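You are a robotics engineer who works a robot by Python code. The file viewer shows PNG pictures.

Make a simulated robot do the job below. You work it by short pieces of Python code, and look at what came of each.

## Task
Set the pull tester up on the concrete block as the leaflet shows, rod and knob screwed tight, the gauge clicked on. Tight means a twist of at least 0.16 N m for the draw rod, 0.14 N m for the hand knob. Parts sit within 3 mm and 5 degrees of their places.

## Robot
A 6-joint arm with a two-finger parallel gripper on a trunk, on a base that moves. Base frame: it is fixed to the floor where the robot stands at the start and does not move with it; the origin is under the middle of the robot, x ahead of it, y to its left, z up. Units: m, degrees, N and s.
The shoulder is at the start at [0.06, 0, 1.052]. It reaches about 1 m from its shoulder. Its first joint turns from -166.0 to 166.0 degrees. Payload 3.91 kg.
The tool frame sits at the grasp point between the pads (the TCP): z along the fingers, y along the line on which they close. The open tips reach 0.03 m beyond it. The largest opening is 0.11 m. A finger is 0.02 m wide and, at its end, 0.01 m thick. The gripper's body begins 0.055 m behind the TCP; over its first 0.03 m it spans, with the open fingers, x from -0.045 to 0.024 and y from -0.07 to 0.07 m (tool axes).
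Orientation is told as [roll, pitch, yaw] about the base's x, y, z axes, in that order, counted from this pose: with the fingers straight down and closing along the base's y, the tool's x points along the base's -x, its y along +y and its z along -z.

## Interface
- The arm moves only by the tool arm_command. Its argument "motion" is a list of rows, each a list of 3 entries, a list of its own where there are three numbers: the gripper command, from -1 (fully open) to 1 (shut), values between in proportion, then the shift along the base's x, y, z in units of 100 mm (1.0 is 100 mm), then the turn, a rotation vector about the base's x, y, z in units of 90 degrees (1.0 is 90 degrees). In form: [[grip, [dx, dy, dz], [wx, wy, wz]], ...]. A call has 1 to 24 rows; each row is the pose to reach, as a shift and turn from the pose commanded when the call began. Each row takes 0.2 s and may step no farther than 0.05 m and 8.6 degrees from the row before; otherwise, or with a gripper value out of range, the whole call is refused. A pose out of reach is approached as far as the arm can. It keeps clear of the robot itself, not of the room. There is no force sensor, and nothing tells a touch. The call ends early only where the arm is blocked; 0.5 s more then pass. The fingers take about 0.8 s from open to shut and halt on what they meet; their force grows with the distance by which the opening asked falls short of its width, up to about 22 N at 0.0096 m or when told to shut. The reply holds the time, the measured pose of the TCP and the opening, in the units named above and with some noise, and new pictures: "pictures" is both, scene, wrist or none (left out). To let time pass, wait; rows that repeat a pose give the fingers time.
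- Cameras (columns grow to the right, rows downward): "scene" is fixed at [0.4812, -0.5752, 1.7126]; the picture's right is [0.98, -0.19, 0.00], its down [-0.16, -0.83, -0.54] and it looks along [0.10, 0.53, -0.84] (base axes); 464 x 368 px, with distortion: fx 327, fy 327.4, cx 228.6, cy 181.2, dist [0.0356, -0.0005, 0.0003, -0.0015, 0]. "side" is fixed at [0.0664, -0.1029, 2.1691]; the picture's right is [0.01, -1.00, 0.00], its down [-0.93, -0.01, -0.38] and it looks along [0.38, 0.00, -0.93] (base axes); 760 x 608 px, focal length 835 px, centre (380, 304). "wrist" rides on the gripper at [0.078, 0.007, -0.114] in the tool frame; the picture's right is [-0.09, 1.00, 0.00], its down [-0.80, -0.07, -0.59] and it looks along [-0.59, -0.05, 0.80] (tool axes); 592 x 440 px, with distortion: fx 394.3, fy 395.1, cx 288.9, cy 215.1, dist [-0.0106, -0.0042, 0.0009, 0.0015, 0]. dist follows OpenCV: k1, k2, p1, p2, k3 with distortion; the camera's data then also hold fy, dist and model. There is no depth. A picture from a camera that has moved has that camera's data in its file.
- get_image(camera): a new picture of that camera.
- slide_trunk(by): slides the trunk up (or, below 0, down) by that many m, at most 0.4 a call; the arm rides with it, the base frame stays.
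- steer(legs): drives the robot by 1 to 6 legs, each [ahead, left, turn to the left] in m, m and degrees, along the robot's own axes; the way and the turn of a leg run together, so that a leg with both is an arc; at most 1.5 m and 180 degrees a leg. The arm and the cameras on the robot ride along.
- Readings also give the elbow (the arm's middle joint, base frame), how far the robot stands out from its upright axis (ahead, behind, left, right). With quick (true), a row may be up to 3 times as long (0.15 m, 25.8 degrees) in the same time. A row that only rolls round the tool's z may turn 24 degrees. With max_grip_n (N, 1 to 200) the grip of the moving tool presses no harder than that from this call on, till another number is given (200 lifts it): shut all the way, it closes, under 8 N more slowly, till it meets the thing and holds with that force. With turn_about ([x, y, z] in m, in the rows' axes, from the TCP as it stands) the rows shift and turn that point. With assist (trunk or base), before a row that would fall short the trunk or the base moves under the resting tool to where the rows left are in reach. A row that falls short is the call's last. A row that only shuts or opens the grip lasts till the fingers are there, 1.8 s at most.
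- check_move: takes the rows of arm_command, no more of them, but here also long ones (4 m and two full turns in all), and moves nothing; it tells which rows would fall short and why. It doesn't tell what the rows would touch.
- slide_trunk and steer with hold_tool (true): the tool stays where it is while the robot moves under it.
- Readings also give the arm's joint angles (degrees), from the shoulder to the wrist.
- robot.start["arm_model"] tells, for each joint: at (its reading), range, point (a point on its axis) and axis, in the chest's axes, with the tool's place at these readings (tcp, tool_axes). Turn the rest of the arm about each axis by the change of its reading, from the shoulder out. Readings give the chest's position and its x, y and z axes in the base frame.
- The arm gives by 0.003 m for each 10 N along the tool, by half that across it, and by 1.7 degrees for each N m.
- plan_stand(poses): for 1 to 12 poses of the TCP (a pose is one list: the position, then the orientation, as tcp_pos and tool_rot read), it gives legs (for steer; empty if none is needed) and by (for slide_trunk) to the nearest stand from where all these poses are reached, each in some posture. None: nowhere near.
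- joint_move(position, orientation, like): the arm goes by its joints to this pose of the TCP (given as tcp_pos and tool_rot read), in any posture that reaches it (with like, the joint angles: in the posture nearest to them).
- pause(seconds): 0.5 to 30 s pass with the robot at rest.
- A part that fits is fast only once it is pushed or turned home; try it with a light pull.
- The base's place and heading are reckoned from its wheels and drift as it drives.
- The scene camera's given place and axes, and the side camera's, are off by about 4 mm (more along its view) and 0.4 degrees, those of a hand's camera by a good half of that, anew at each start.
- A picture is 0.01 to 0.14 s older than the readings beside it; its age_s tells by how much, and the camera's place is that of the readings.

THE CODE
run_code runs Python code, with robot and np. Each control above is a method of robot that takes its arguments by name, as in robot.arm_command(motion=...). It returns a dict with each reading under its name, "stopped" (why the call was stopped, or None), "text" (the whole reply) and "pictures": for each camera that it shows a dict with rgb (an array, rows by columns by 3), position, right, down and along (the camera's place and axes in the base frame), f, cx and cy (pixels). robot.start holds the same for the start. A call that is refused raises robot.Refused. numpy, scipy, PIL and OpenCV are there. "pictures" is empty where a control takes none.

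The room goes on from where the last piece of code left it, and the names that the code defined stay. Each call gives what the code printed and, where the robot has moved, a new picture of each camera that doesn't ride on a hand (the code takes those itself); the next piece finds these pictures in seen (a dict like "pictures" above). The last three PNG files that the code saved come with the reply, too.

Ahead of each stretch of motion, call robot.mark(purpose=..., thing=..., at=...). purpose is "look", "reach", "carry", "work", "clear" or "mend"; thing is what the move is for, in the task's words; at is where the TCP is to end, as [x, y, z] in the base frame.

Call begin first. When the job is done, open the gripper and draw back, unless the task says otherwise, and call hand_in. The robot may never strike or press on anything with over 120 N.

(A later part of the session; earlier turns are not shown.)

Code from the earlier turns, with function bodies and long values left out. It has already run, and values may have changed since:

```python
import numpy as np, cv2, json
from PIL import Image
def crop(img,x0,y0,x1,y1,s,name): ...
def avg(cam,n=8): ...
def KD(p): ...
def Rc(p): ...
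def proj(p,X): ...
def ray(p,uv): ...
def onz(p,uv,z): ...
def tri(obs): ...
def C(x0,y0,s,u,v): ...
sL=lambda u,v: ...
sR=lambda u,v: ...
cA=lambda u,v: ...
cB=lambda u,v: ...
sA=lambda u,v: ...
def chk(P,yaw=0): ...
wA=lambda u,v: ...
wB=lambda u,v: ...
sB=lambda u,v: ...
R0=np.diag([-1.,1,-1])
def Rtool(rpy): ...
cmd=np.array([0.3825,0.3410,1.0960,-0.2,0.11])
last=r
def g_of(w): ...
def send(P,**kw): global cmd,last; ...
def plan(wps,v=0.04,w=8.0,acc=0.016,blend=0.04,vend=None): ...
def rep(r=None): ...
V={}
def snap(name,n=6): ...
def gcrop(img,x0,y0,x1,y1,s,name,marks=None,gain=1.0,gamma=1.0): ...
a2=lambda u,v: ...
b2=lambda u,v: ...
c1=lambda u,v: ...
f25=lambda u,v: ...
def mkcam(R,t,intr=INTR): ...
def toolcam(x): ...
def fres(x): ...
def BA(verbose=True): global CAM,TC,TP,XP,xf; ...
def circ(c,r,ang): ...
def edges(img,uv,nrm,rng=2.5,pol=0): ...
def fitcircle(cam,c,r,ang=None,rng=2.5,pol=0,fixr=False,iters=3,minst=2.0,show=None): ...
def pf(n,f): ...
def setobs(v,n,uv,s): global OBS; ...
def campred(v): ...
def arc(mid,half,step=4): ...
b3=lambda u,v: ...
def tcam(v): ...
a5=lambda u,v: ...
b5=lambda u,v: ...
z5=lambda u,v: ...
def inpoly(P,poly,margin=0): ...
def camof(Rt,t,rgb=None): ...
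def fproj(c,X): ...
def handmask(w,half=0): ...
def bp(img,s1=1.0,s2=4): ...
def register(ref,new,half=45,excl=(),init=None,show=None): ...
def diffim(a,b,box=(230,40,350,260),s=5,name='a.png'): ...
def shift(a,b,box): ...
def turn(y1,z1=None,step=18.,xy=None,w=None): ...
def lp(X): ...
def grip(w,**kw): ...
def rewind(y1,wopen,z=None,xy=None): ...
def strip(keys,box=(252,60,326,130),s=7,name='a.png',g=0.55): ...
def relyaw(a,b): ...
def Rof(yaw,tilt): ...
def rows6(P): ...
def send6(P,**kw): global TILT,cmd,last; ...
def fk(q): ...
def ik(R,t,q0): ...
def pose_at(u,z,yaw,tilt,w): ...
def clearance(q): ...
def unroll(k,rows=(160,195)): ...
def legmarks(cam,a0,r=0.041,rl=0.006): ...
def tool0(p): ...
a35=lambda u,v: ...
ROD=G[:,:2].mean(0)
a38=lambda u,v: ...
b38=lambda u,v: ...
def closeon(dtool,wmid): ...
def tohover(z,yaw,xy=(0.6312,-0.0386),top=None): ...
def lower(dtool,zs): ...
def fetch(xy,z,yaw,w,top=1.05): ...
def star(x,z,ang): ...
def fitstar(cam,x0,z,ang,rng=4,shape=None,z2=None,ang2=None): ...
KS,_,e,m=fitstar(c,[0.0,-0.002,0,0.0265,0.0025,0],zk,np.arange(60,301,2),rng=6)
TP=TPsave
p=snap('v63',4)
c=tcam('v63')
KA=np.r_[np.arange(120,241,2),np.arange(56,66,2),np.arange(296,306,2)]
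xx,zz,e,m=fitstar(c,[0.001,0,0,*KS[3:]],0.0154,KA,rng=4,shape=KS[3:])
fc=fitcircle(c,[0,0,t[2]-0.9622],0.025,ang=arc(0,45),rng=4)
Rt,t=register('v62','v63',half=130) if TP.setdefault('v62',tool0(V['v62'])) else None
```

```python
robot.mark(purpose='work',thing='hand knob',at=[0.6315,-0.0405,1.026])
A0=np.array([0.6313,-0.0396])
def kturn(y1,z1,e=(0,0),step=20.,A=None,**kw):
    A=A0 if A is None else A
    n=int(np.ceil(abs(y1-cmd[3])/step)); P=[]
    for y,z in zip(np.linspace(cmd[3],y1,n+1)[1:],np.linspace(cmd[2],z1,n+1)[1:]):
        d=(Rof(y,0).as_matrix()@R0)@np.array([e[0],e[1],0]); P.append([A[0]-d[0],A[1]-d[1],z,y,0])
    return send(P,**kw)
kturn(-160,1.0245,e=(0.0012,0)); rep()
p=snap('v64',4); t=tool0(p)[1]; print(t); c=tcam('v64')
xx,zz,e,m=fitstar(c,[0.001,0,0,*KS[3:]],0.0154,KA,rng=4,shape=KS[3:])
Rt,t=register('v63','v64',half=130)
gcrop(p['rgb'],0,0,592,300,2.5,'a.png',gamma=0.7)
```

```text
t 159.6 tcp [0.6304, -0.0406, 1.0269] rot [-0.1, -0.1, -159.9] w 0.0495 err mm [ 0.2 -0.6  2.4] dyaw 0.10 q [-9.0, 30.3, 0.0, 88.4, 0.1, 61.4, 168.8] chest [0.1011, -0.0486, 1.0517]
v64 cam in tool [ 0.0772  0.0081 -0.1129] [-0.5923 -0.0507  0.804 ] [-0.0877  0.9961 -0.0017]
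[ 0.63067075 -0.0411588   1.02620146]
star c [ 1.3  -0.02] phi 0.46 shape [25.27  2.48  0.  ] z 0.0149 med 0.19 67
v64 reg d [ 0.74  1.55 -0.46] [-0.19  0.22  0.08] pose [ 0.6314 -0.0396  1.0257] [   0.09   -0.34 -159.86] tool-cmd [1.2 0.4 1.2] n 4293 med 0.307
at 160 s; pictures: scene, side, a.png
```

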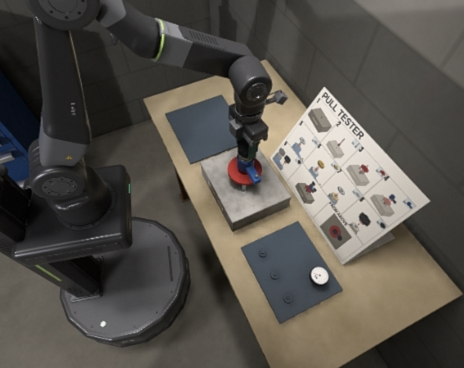

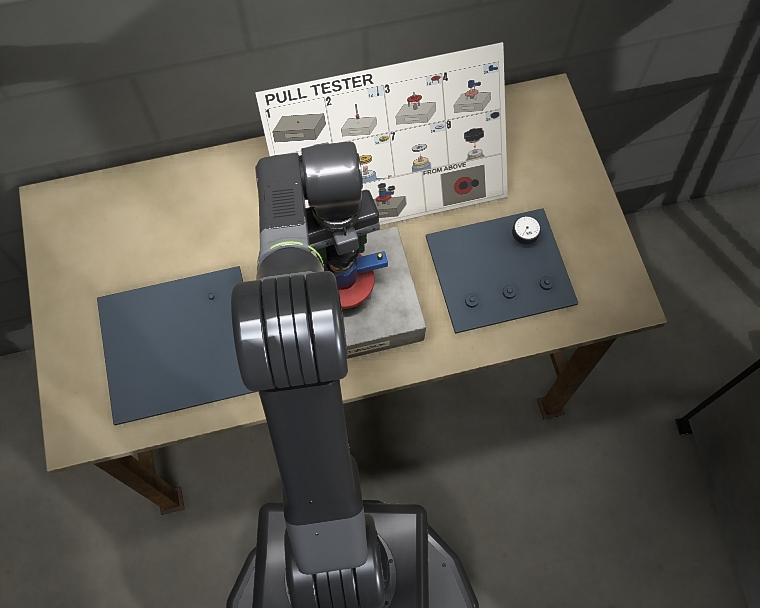

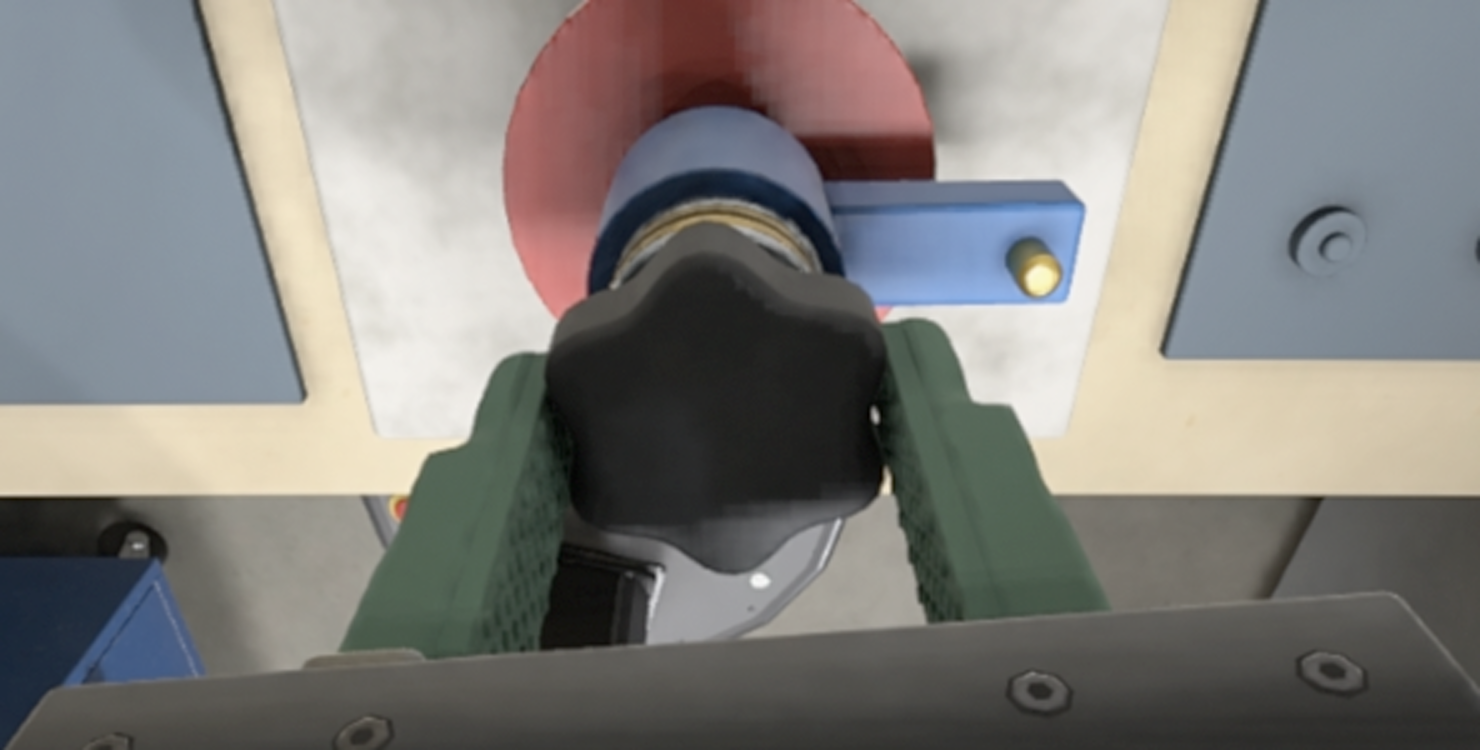

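```python
def knobfit(name,zg=0.0135):
    p=snap(name,3); t=tool0(p)[1]; c=tcam(name)
    xx,zz,e,m=fitstar(c,[0.0005,0,0,*KS[3:]],zg,KA,rng=6,shape=KS[3:])
    print('  tool',np.round(t,4),'knob top z',round(t[2]-zz,4)); return xx,zz,t
rewind(140,0.07,xy=A0); grip(0,max_grip_n=14); rep()
xx,zz,t=knobfit('v65')
kturn(-160,1.0228,e=(np.clip(xx[0]-0.0003,-0.0015,0.0015),0)); rep()
xx,zz,t=knobfit('v66'); gcrop(V['v66']['rgb'],0,0,592,300,2.5,'a.png',gamma=0.7)
```

```text
t 164.7 tcp [0.6336, -0.0414, 1.0249] rot [0.1, 0.1, 140.1] w 0.0499 err mm [ 2.3 -1.8  0.4] dyaw 0.10 q [-9.1, 30.5, 0.0, 88.5, -0.1, 61.0, -131.1] chest [0.1007, -0.0495, 1.0518]
v65 cam in tool [ 0.0758  0.0083 -0.1129] [-0.5926 -0.0507  0.8039] [-0.0849  0.9964  0.0003]
star c [-0.78 -0.07] phi 0.5 shape [25.27  2.48  0.  ] z 0.0124 med 0.15 70
  tool [ 0.6322 -0.041   1.0242] knob top z 1.0118
t 168.2 tcp [0.6317, -0.0414, 1.0238] rot [0.2, 0.0, -160.0] w 0.0499 err mm [-0.6 -2.2  1. ] dyaw 0.00 q [-9.2, 30.6, 0.0, 88.6, -0.1, 60.7, 169.2] chest [0.1007, -0.0496, 1.0518]
v66 cam in tool [ 0.078   0.0062 -0.1123] [-0.5915 -0.0537  0.8045] [-0.0882  0.9961  0.0016]
star c [-0.66 -0.03] phi 0.52 shape [25.27  2.48  0.  ] z 0.0122 med 0.19 69
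  tool [ 0.6319 -0.0404  1.0228] knob top z 1.0106
at 168 s; pictures: scene, side, a.png
```

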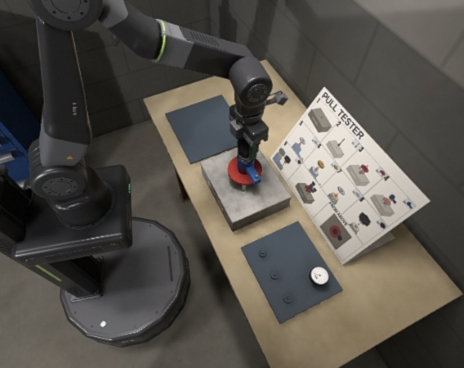

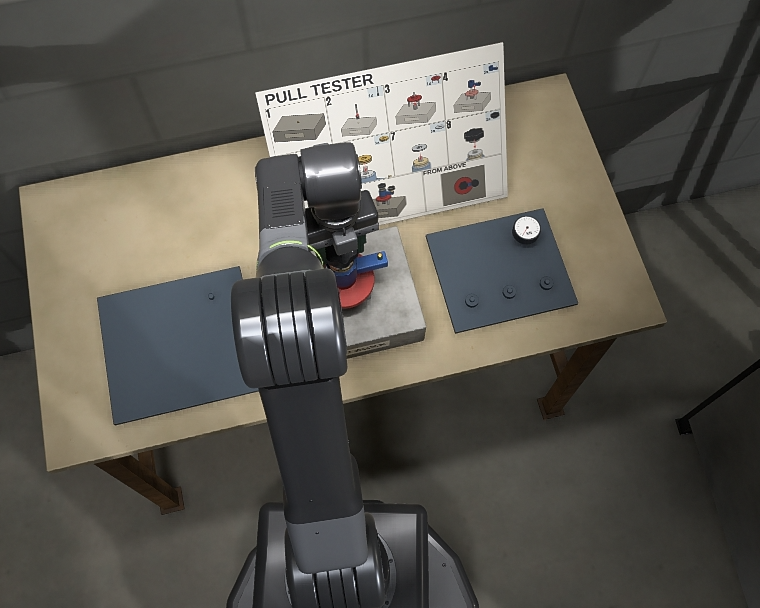

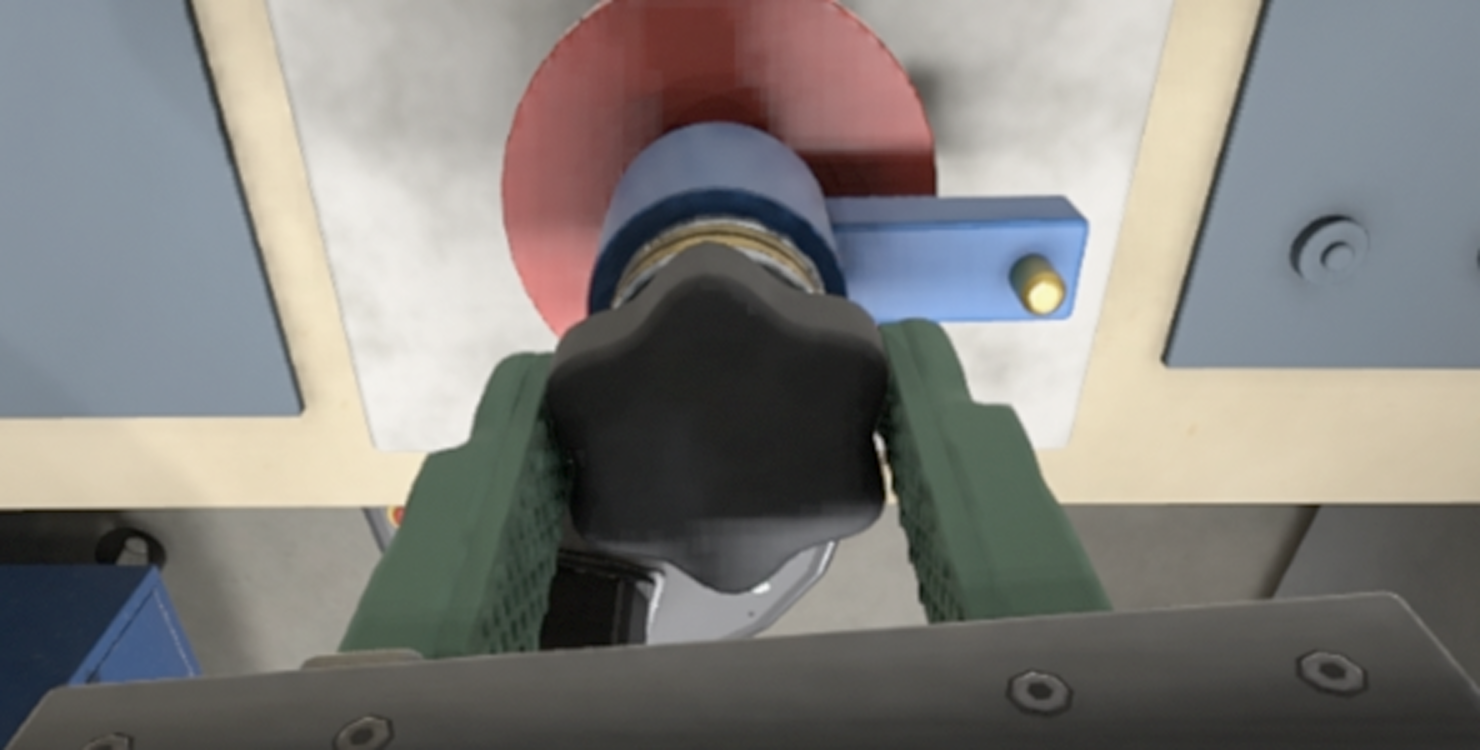

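```python
def stroke(n0,n1,yend=-160):
    rewind(140,0.07,xy=A0); grip(0); rep()
    xx,zz,t=knobfit(n0)
    e=(np.clip(xx[0]-0.0003,-0.0015,0.0015),0)
    kturn(yend,cmd[2]-0.0015*(140-yend)/360,e=e); rep()
    x2,zz,t=knobfit(n1); lag=(last['tool_rot'][2]-cmd[3]+180)%360-180
    return abs(np.degrees(x2[2]-xx[2]))<1.0 and lag<0.45 and not last['stopped'], e
free,e=stroke('v67','v68'); print(free); k='v68'
if free:
    free,e=stroke('v69','v70'); print(free); k='v70'
gcrop(V[k]['rgb'],0,0,592,300,2.5,'a.png',gamma=0.7)
```

```text
t 173.4 tcp [0.6308, -0.0409, 1.0248] rot [0.1, 0.0, 140.4] w 0.0499 err mm [-0.5 -1.3  2. ] dyaw 0.40 q [-9.0, 30.6, 0.0, 88.5, 0.0, 61.0, -131.4] chest [0.1006, -0.0493, 1.0518]
v67 cam in tool [ 0.0773  0.0067 -0.1136] [-0.5935 -0.0536  0.803 ] [-0.0895  0.996   0.0003]
star c [-0.78 -0.12] phi 0.87 shape [25.27  2.48  0.  ] z 0.0137 med 0.11 69
  tool [ 0.6311 -0.0407  1.024 ] knob top z 1.0104
t 177.0 tcp [0.6329, -0.0401, 1.0224] rot [0.1, 0.0, -159.9] w 0.05 err mm [ 0.6 -0.9  0.9] dyaw 0.10 q [-9.1, 30.8, 0.0, 88.4, -0.1, 60.9, 169.0] chest [0.1004, -0.0495, 1.0518]
v68 cam in tool [ 0.0774  0.007  -0.1126] [-0.5942 -0.0537  0.8025] [-0.0882  0.9961  0.0013]
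star c [-0.61 -0.04] phi 0.74 shape [25.27  2.48  0.  ] z 0.0132 med 0.19 70
  tool [ 0.6327 -0.0403  1.0219] knob top z 1.0087
True
t 182.3 tcp [0.6332, -0.0407, 1.0222] rot [0.2, -0.1, 140.3] w 0.0502 err mm [ 1.9 -1.1  0.7] dyaw 0.30 q [-9.1, 30.8, 0.0, 88.5, -0.1, 60.9, -131.2] chest [0.1007, -0.0495, 1.0518]
v69 cam in tool [ 0.0771  0.0088 -0.1136] [-0.5917 -0.0528  0.8045] [-0.0891  0.996  -0.0002]
star c [-1.01 -0.12] phi 1.07 shape [25.27  2.48  0.  ] z 0.0134 med 0.19 69
  tool [ 0.6323 -0.0409  1.0218] knob top z 1.0084
t 185.7 tcp [0.6314, -0.0395, 1.0214] rot [0.1, 0.0, -159.9] w 0.0498 err mm [-1.1 -0.3  1.1] dyaw 0.10 q [-9.2, 30.8, 0.0, 88.6, -0.1, 60.5, 169.1] chest [0.1007, -0.0496, 1.0518]
v70 cam in tool [ 0.0784  0.0075 -0.1134] [-0.5933 -0.0518  0.8033] [-0.0876  0.9962 -0.0005]
star c [-0.93  0.  ] phi 0.94 shape [25.27  2.48  0.  ] z 0.0131 med 0.18 70
  tool [ 0.6322 -0.0397  1.0211] knob top z 1.008
True
at 186 s; pictures: scene, side, a.png
```

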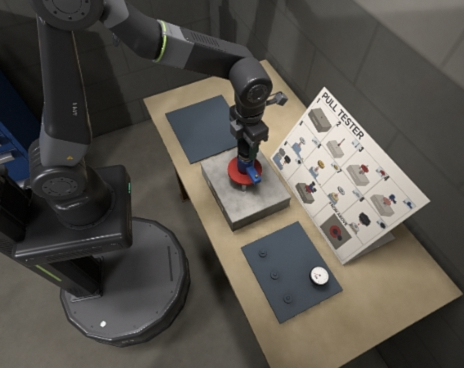

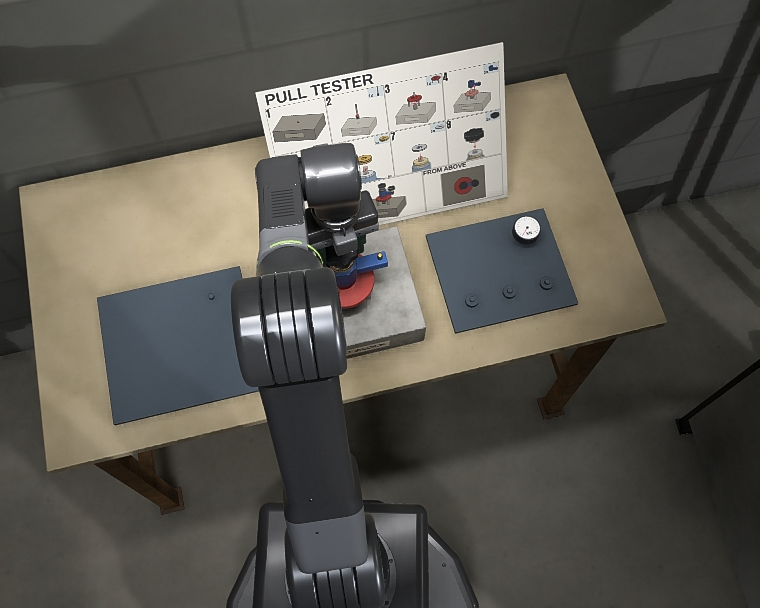

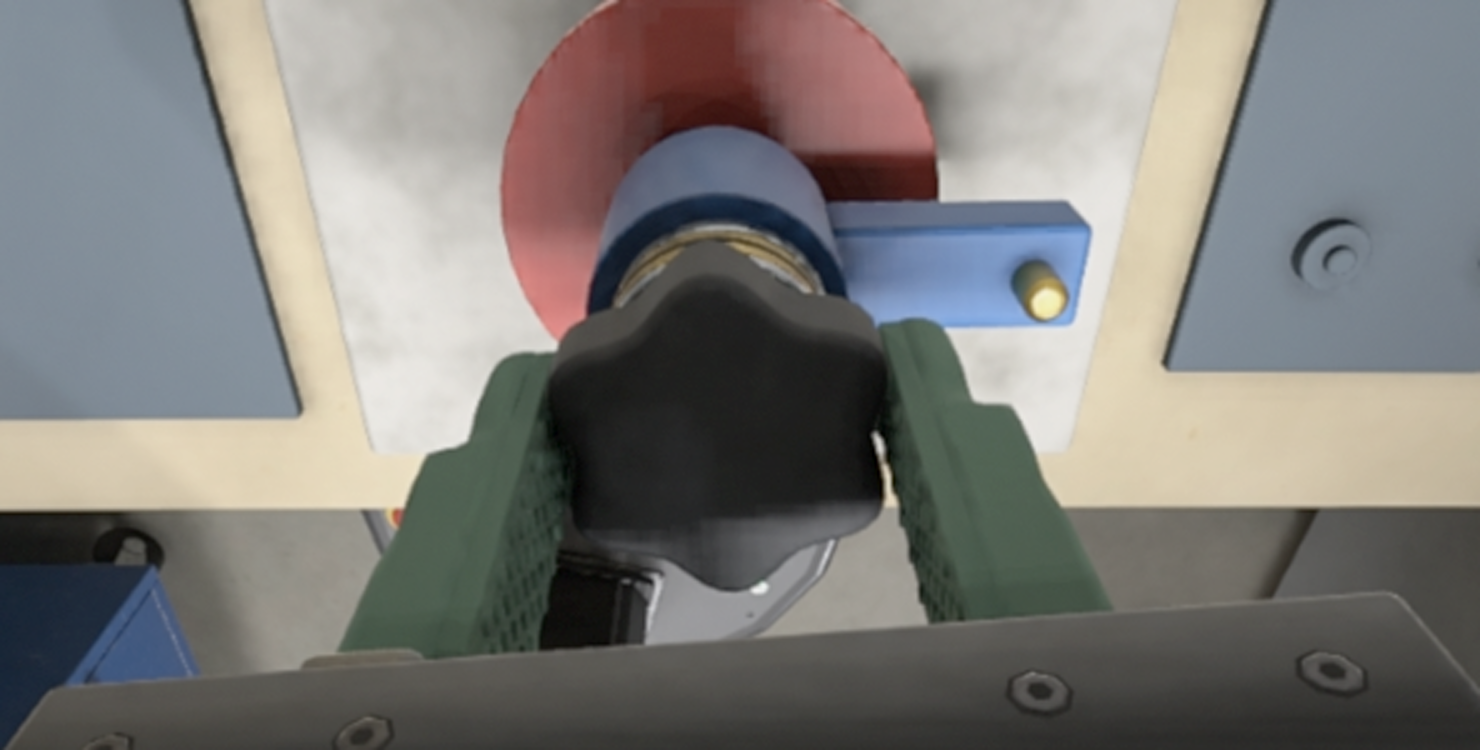

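```python
def knobz(v,ref):
    Rt,t=register(ref,v,half=155) if v!=ref else TP[ref]
    c=tcam(v); uvc=fitstar(c,[0,0,0,*KS[3:]],0.0135,KA,rng=6,shape=KS[3:])
    # height from the view ray's crossing with the fixed axis
    P_=np.array([uvc[0][0],uvc[0][1],uvc[1]]); o=t+Rt@TC['position']; d=t+Rt@P_-o
    s=((ROD-o[:2])@d[:2])/(d[:2]@d[:2]); return (o+s*d)[2],(t+Rt@P_)[2]
TP['v66']=tool0(V['v66'])
print([np.round(knobz(v,'v66'),4) for v in ['v64','v66','v68','v70']])
```

```text
v64 reg d [-0.88 -0.34  0.33] [ 0.   -0.04  0.01] pose [ 0.6298 -0.0415  1.0265] [   0.     -0.03 -159.92] tool-cmd [-0.4 -1.5  2. ] n 6119 med 0.158
star c [ 1.32 -0.01] phi 0.46 shape [25.27  2.48  0.  ] z 0.0148 med 0.18 67
star c [-0.66 -0.03] phi 0.56 shape [25.27  2.48  0.  ] z 0.0122 med 0.18 69
v68 reg d [-0.49 -0.32  0.52] [-0.05  0.04  0.04] pose [ 0.6322 -0.0406  1.0224] [   0.13   -0.09 -159.91] tool-cmd [-0.1 -1.3  0.9] n 6593 med 0.112
star c [-0.59 -0.03] phi 0.74 shape [25.27  2.48  0.  ] z 0.0132 med 0.2 71
v70 reg d [ 0.04 -0.65 -0.2 ] [-0.02 -0.07 -0.01] pose [ 0.6322 -0.0403  1.0209] [   0.2     0.06 -159.95] tool-cmd [-0.3 -1.2  0.6] n 6656 med 0.134
star c [-0.93  0.  ] phi 0.94 shape [25.27  2.48  0.  ] z 0.0131 med 0.19 70
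[array([1.013 , 1.0117]), array([1.0113, 1.0106]), array([1.0094, 1.0092]), array([1.0084, 1.0079])]
at 186 s; pictures: none, as the robot has not moved
```

```python
rewind(140,0.07,xy=A0); grip(0); rep()
xx,zz,t=knobfit('v71'); e=(np.clip(xx[0]-0.0003,-0.0015,0.0015),0); phi0=xx[2]
def part(y,name):
    kturn(y,cmd[2]-0.0015*(cmd[3]-y)/360,e=e,step=19); rep()
    x2,zz,t=knobfit(name); lag=(last['tool_rot'][2]-cmd[3]+180)%360-180
    print('  dphi',round(np.degrees(x2[2]-phi0),2),'lag',round(lag,2))
    return abs(np.degrees(x2[2]-phi0))<1.0 and lag<0.45 and not last['stopped'] and last['grip_width']<0.0508
for i,y in enumerate([-5,-55,-90,-125,-160]):
    k='v72_%d'%i
    if not part(y,k): break
gcrop(V[k]['rgb'],0,0,592,300,2.5,'a.png',gamma=0.7)
```

```text
t 190.7 tcp [0.6309, -0.0408, 1.0213] rot [-0.3, -0.1, 139.9] w 0.0497 err mm [-0.4 -1.2  1. ] dyaw -0.10 q [-9.0, 30.6, 0.0, 88.9, 0.3, 60.3, -131.2] chest [0.1008, -0.0492, 1.0518]
v71 cam in tool [ 0.0769  0.0067 -0.112 ] [-0.591  -0.0508  0.8051] [-0.0867  0.9962 -0.0008]
star c [ 0.72 -0.01] phi 0.36 shape [25.27  2.48  0.  ] z 0.0134 med 0.18 71
  tool [ 0.6308 -0.0404  1.0204] knob top z 1.007
t 192.8 tcp [0.6315, -0.0406, 1.0201] rot [-0.1, -0.1, -4.7] w 0.0497 err mm [-0.2 -1.   0.4] dyaw 0.30 q [-9.1, 30.8, 0.0, 88.8, -0.2, 60.3, 13.8] chest [0.1008, -0.0492, 1.0518]
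v72_0 cam in tool [ 0.0774  0.0065 -0.1139] [-0.5921 -0.0529  0.8041] [-0.0868  0.9962  0.0018]
star c [ 0.31 -0.1 ] phi 0.31 shape [25.27  2.48  0.  ] z 0.014 med 0.1 71
  tool [ 0.6319 -0.0409  1.0201] knob top z 1.0061
  dphi -0.06 lag 0.3
t 193.8 tcp [0.6311, -0.0411, 1.0199] rot [-0.1, -0.1, -54.6] w 0.0497 err mm [-0.4 -1.2  0.4] dyaw 0.40 q [-9.2, 30.8, 0.0, 88.9, -0.3, 60.3, 63.8] chest [0.1012, -0.0496, 1.0518]
v72_1 cam in tool [ 0.0778  0.0075 -0.1136] [-0.5923 -0.0538  0.8039] [-0.088   0.9962  0.0018]
star c [ 0.26 -0.17] phi 0.22 shape [25.27  2.48  0.  ] z 0.014 med 0.1 70
  tool [ 0.6314 -0.0408  1.0197] knob top z 1.0057
  dphi -0.14 lag 0.4
t 194.8 tcp [0.6324, -0.0408, 1.02] rot [0.0, 0.0, -89.0] w 0.055 err mm [ 1.1 -0.8  0.7] dyaw 1.00 q [-9.0, 30.9, 0.0, 88.7, 0.0, 60.4, 98.0] chest [0.1006, -0.0492, 1.0519]
v72_2 cam in tool [ 0.0774  0.0057 -0.1135] [-0.5937 -0.0531  0.803 ] [-0.0874  0.9961  0.0012]
star c [4.36 1.7 ] phi -9.24 shape [25.27  2.48  0.  ] z 0.0065 med 0.41 34
  tool [ 0.632  -0.0411  1.0198] knob top z 1.0132
  dphi -9.6 lag 1.0
at 195 s; pictures: scene, side, a.png
```

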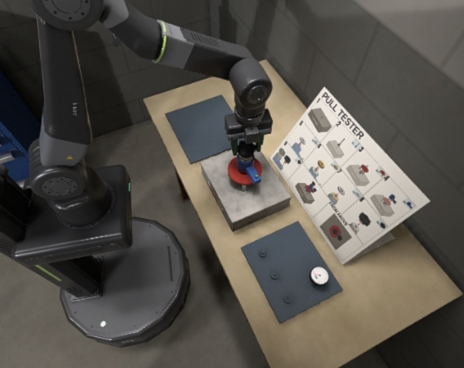

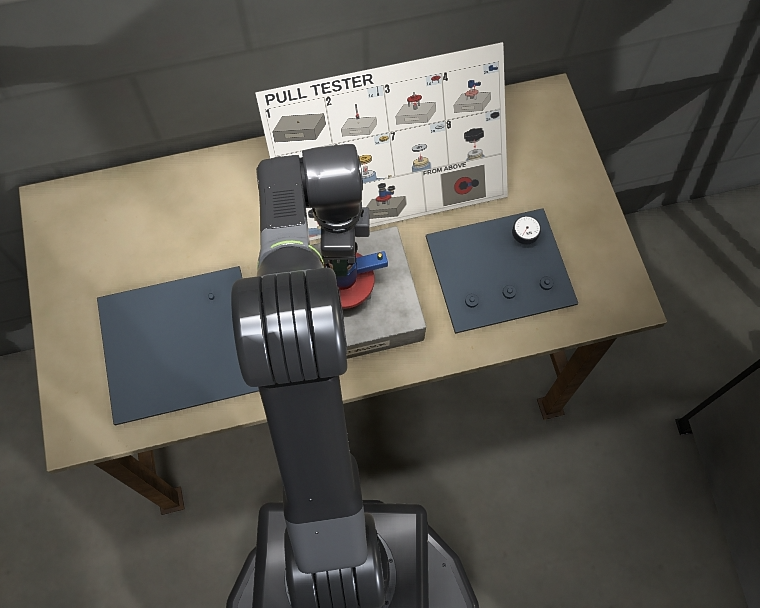

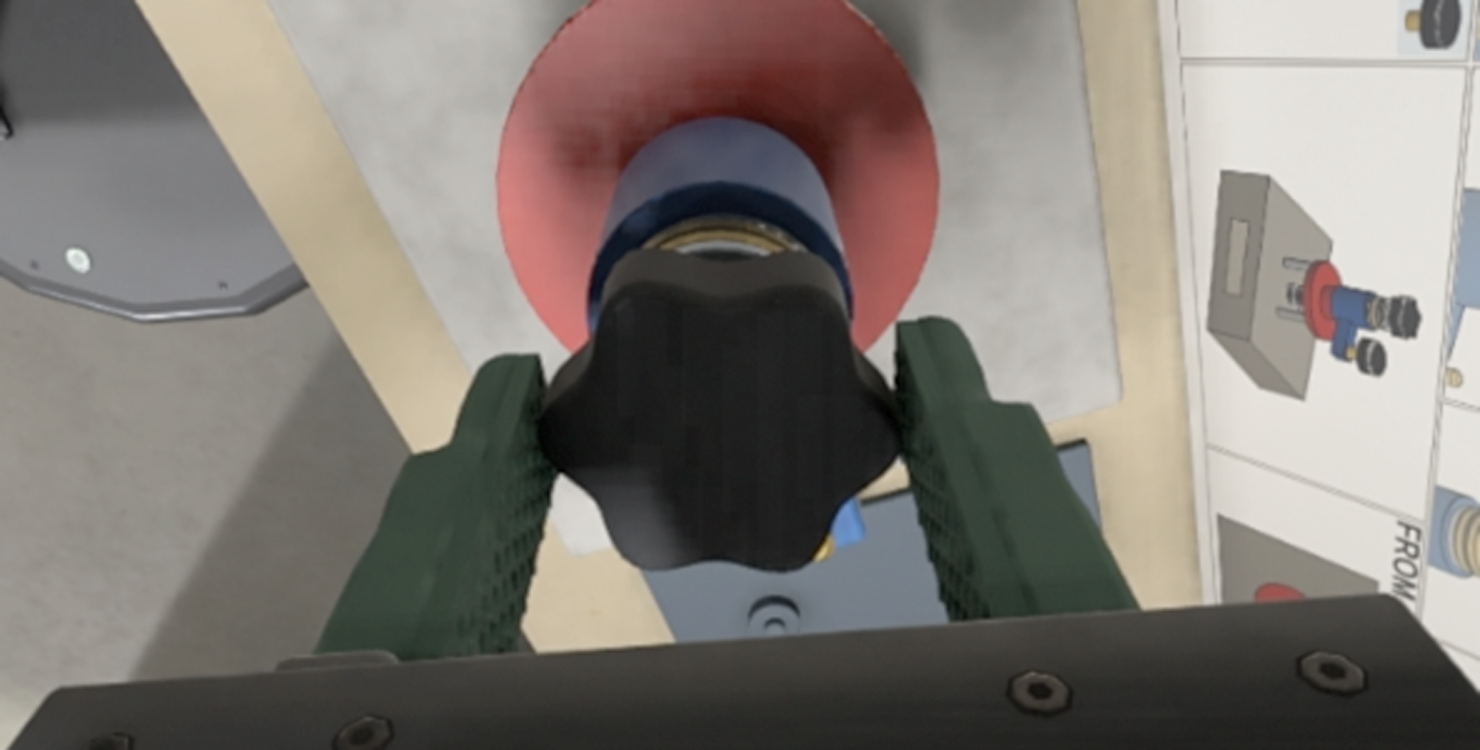

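```python
ps=avg('side',8); pc=avg('scene',8)
Image.fromarray(cv2.resize(ps['rgb'],None,fx=1.5,fy=1.5,interpolation=cv2.INTER_CUBIC)).save('a.png')
Image.fromarray(cv2.resize(pc['rgb'],None,fx=2.2,fy=2.2,interpolation=cv2.INTER_CUBIC)).save('b.png')
print(proj(CAM['side'],[0.7683,-0.3663,0.8256]),proj(CAM['scene'],[0.7683,-0.3663,0.8256]))
print(proj(CAM['side'],[0.648,-0.102,0.954]),proj(CAM['scene'],[0.648,-0.102,0.954]))
print({k:(v if k!='rgb' else None) for k,v in CAM['side'].items()})
print(ps['position'],ps['along'])
rep()
print(XP.keys() if hasattr(XP,'keys') else XP)
```

```text
[[526.99543818 227.17087914]] [[319.29475395 274.88721906]]
[[380.04842169 255.01816844]] [[256.14968605 175.43712985]]
{'f': 835.2, 'cx': 380.0, 'cy': 304.0, 'right': array([ 0.01102525, -0.99993443,  0.00309371]), 'down': array([-0.92585213, -0.01137703, -0.3777147 ]), 'along': array([ 0.37772513,  0.00130008, -0.92591686]), 'position': array([ 0.06764449, -0.10456489,  2.1680642 ]), 'rgb': None}
[ 0.0664 -0.1029  2.1691] [ 0.3792  0.0039 -0.9253]
t 194.8 tcp [0.6324, -0.0408, 1.02] rot [0.0, 0.0, -89.0] w 0.055 err mm [ 1.1 -0.8  0.7] dyaw 1.00 q [-9.0, 30.9, 0.0, 88.7, 0.0, 60.4, 98.0] chest [0.1006, -0.0492, 1.0519]
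dict_keys(['b_farleft', 'b_farright', 'b_nearleft', 'b_nearright', 'b_nearright_bot', 'brass', 'bridge top', 'cell top', 'coup5', 'coupling top', 'gauge', 'knob', 'matL_farleft', 'matL_farright', 'matL_nearleft', 'matL_nearright', 'matR_farleft', 'matR_farright', 'matR_nearleft', 'matR_nearright', 'nipple', 'peg top', 'rod top', 'rodtip', 'stud', 'w1', 'w2'])
at 195 s; pictures: a.png, b.png
```

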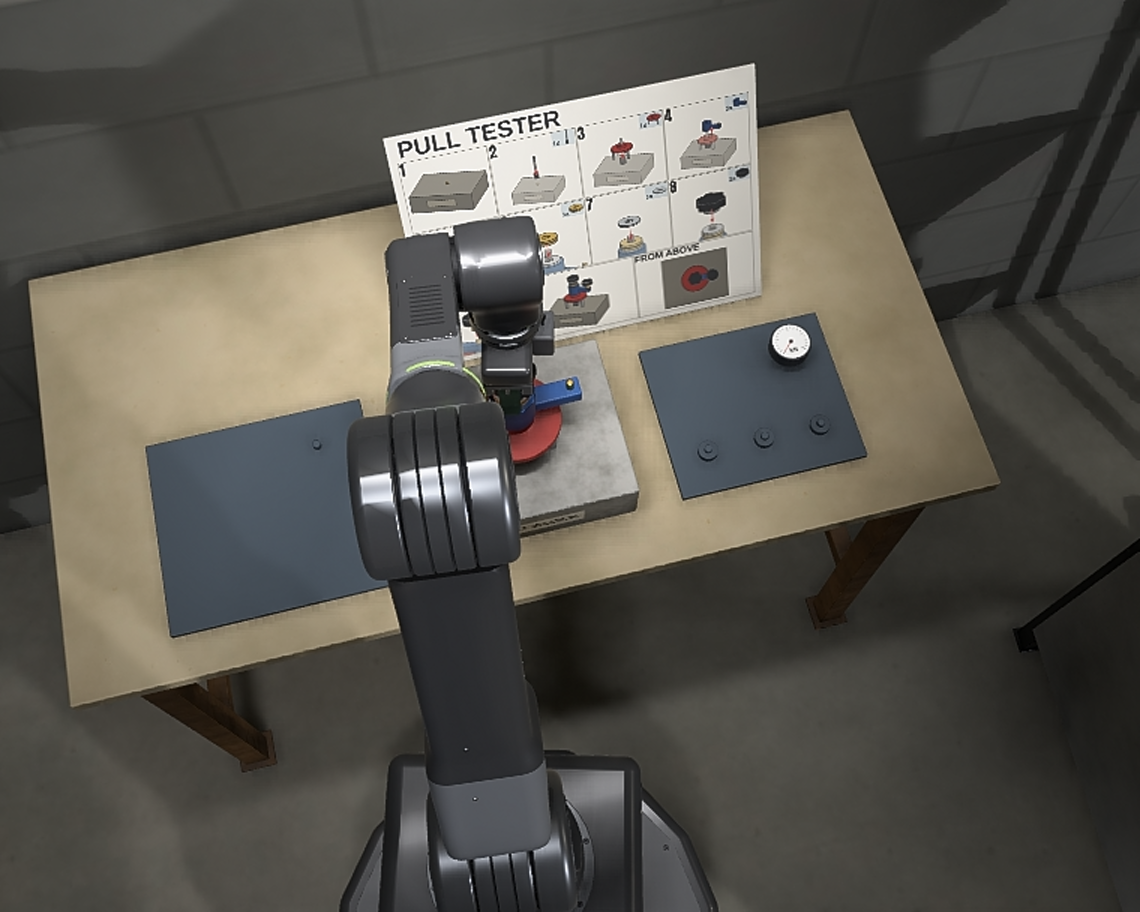

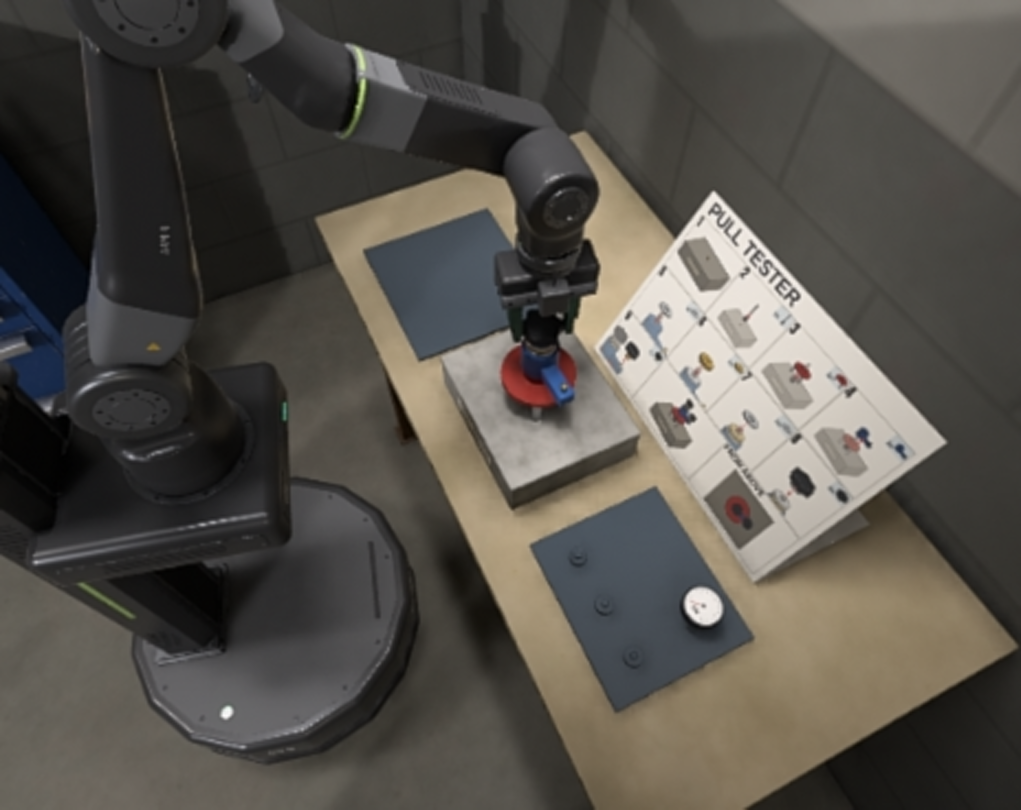

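```python
def uvs(u,v,s): return ((u+0.5)/s-0.5,(v+0.5)/s-0.5)
TRc,e1=tri([(CAM['side'],uvs(755,64,1.5)),(CAM['scene'],uvs(946,441,2.2))])
BRc,e2=tri([(CAM['side'],uvs(762,296,1.5)),(CAM['scene'],uvs(757,581,2.2))])
TLc,e3=tri([(CAM['side'],uvs(384,138,1.5)),(CAM['scene'],uvs(713,191,2.2))])
print(TRc,e1,BRc,e2,TLc,e3)
u=np.array([np.cos(np.radians(15)),np.sin(np.radians(15)),0]); vv_=np.array([u[1],-u[0],0])
G=np.array([0.7683,-0.3663,0.8256])
for P in (TRc,BRc,TLc): print('ahead',(P-G)@u,'right',(P-G)@vv_,'z',P[2])
gcrop(ps['rgb'],502,205,552,255,14,'a.png')
gcrop(pc['rgb'],296,252,344,300,14,'b.png')
print(XP['gauge'],XP['nipple'])
```

```text
[ 0.99769307 -0.30241781  1.04846117] [array([-0.01, -0.88]), array([-0.63,  0.3 ])] [ 0.85799112 -0.3409642   0.78293395] [array([-0.6 , -1.94]), array([-1.08,  0.8 ])] [0.89239442 0.10166927 1.04744461] [array([0.01, 0.07]), array([ 0.04, -0.03])]
ahead 0.2381106220447732 right -0.0023341602876038037 z 1.0484611726069384
ahead 0.09319235885518218 right -0.0012587289130880433 z 0.7829339465177688
ahead 0.24098536025974596 right -0.4199056045848791 z 1.0474446116897187
[ 0.76827563 -0.36633806  0.8256296 ] [0.61086615 0.33776488 0.82224508]
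at 195 s; pictures: a.png, b.png
```

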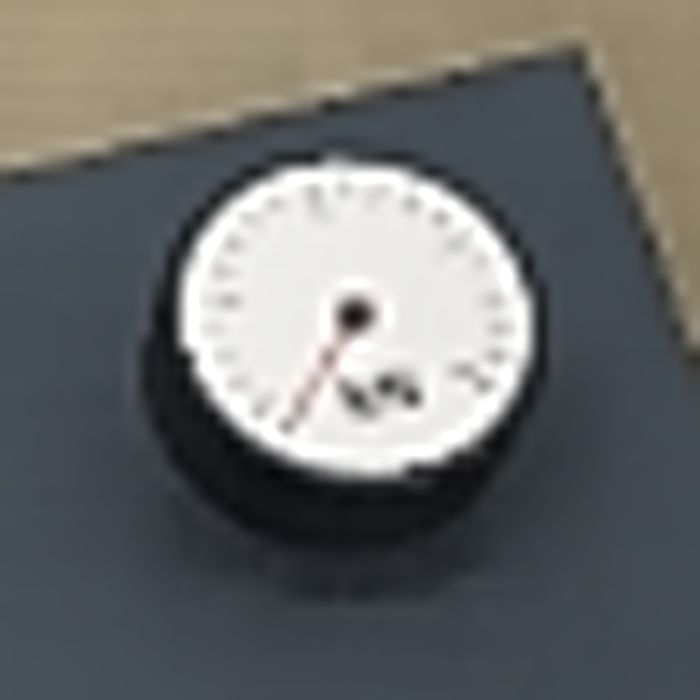

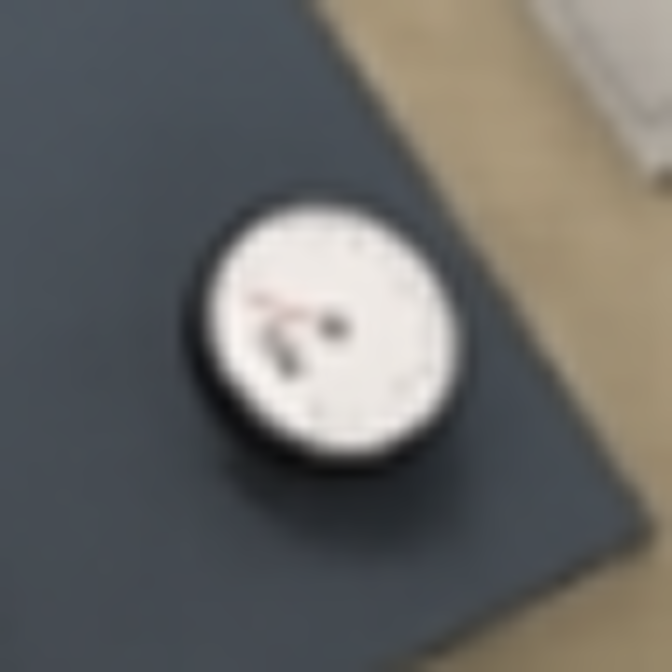

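```python
robot.mark(purpose='clear',thing='hand knob',at=[0.6313,-0.04,1.06])
r=grip(0.074,max_grip_n=200); rep()
robot.mark(purpose='reach',thing='gauge',at=[0.7683,-0.3648,0.83])
P=plan([[0.6313,-0.0400,1.066,-89,0.074],[0.7682,-0.3648,0.975,-76,0.072],[0.7682,-0.3648,0.872,-75,0.072]],v=0.04,w=8.3,acc=0.016,blend=[0.022,0.09],vend=0.008)
print(np.round(P,4))
r=send(P); rep()
p=snap('v73',8)
Image.fromarray(cv2.resize(p['rgb'],None,fx=2,fy=2,interpolation=cv2.INTER_CUBIC)).save('a.png')
```

```text
t 195.9 tcp [0.6322, -0.0411, 1.0197] rot [-0.2, -0.2, -89.6] w 0.074 err mm [ 0.9 -1.1  0.4] dyaw 0.40 q [-9.0, 30.9, 0.0, 88.8, -0.1, 60.5, 98.7] chest [0.1007, -0.0494, 1.0518]
[[  0.6313  -0.04     1.035  -89.6644   0.074 ]
 [  0.6353  -0.0496   1.0613 -88.6584   0.0739]
 [  0.6503  -0.085    1.0534 -87.1995   0.0737]
 [  0.6651  -0.1202   1.0435 -85.7916   0.0735]
 [  0.6799  -0.1553   1.0337 -84.3838   0.0733]
 [  0.6947  -0.1905   1.0238 -82.976    0.0731]
 [  0.7096  -0.2257   1.014  -81.5682   0.0729]
 [  0.7244  -0.2609   1.0041 -80.1604   0.0726]
 [  0.7392  -0.2959   0.9938 -78.7526   0.0724]
 [  0.7527  -0.3281   0.9758 -77.3785   0.0722]
 [  0.7625  -0.3513   0.9475 -76.2378   0.0721]
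 [  0.7668  -0.3615   0.9185 -75.574    0.072 ]
 [  0.7681  -0.3645   0.8954 -75.2386   0.072 ]
 [  0.7682  -0.3648   0.8798 -75.076    0.072 ]
 [  0.7682  -0.3648   0.872  -75.       0.072 ]]
t 200.0 tcp [0.7691, -0.3653, 0.8725] rot [0.0, 0.1, -75.1] w 0.0722 err mm [ 0.9 -0.5  0.5] dyaw -0.10 q [21.9, 66.2, 0.0, 47.9, 0.0, 66.0, 53.1] chest [0.1026, -0.0497, 1.0521]
v73 cam in tool [ 0.077   0.0071 -0.1129] [-0.5913 -0.0544  0.8047] [-0.0878  0.9961  0.0029]
at 200 s; pictures: scene, side, a.png
```

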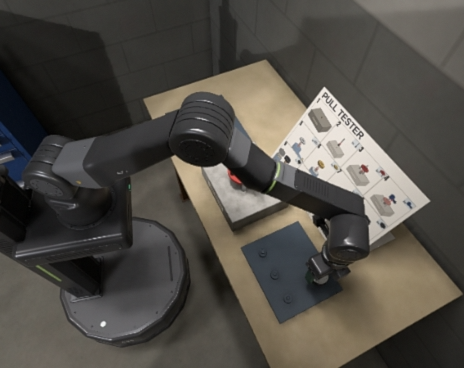

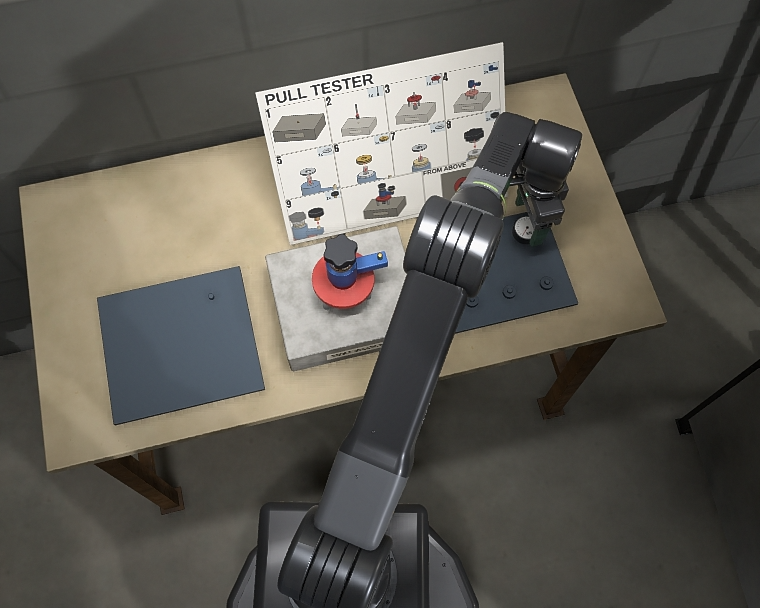

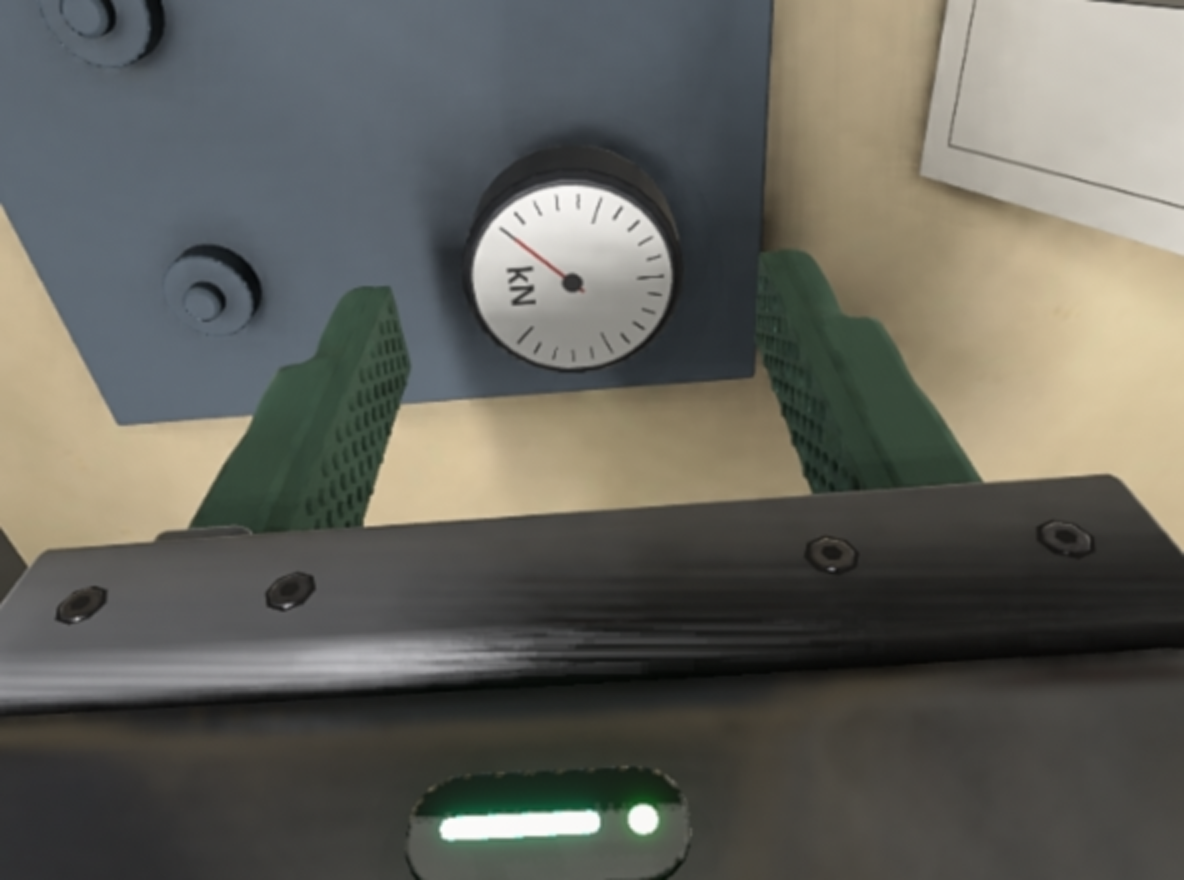

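```python
Rt,t=tool0(V['v73']); print(t)
c=tcam('v73')
zt=t[2]-0.8256
for z in (zt-0.002,zt,zt+0.002):
    f=fitcircle(c,onz(c,(286,138),z),0.0215,rng=4,pol=0); print(z,np.round(f['c'],4),round(f['r'],5),f['med'],f['n'])
f=fitcircle(c,onz(c,(286,138),zt),0.0215,rng=4,pol=0)
g=fitcircle(c,[f['c'][0],f['c'][1],zt+0.018],0.023,ang=arc(0,45),rng=4,fixr=True); print(g['c'],g['med'],g['n'])
gcrop(c['rgb'],215,55,360,200,7,'a.png',marks=[f['e'],g['e']],gamma=0.55)
ps=avg('side',10)
gcrop(ps['rgb'],295,220,405,330,9,'b.png',gamma=0.8)
print('hub',onz(c,(286,141),zt-0.001))
# dial heading
a=onz(c,(319.5,138.5),zt)-f['c']; b=onz(c,(331,138),zt)-f['c']; print(np.degrees(np.arctan2(b[1],b[0])))
```

```text
[ 0.76919478 -0.36496791  0.87214719]
0.04454718733863261 [-0.0003 -0.0012  0.0445] 0.02194 0.08011594943326833 90
0.04654718733863261 [-0.0012 -0.0013  0.0465] 0.02221 0.0801159030069652 90
0.048547187338632614 [-0.0022 -0.0014  0.0485] 0.02249 0.08176032421796628 90
[ 0.00354262 -0.00112385  0.05444651] 0.11780021596296986 18
hub [-0.00063245 -0.0010382   0.04554719]
90.77554489845276
at 200 s; pictures: a.png, b.png
```

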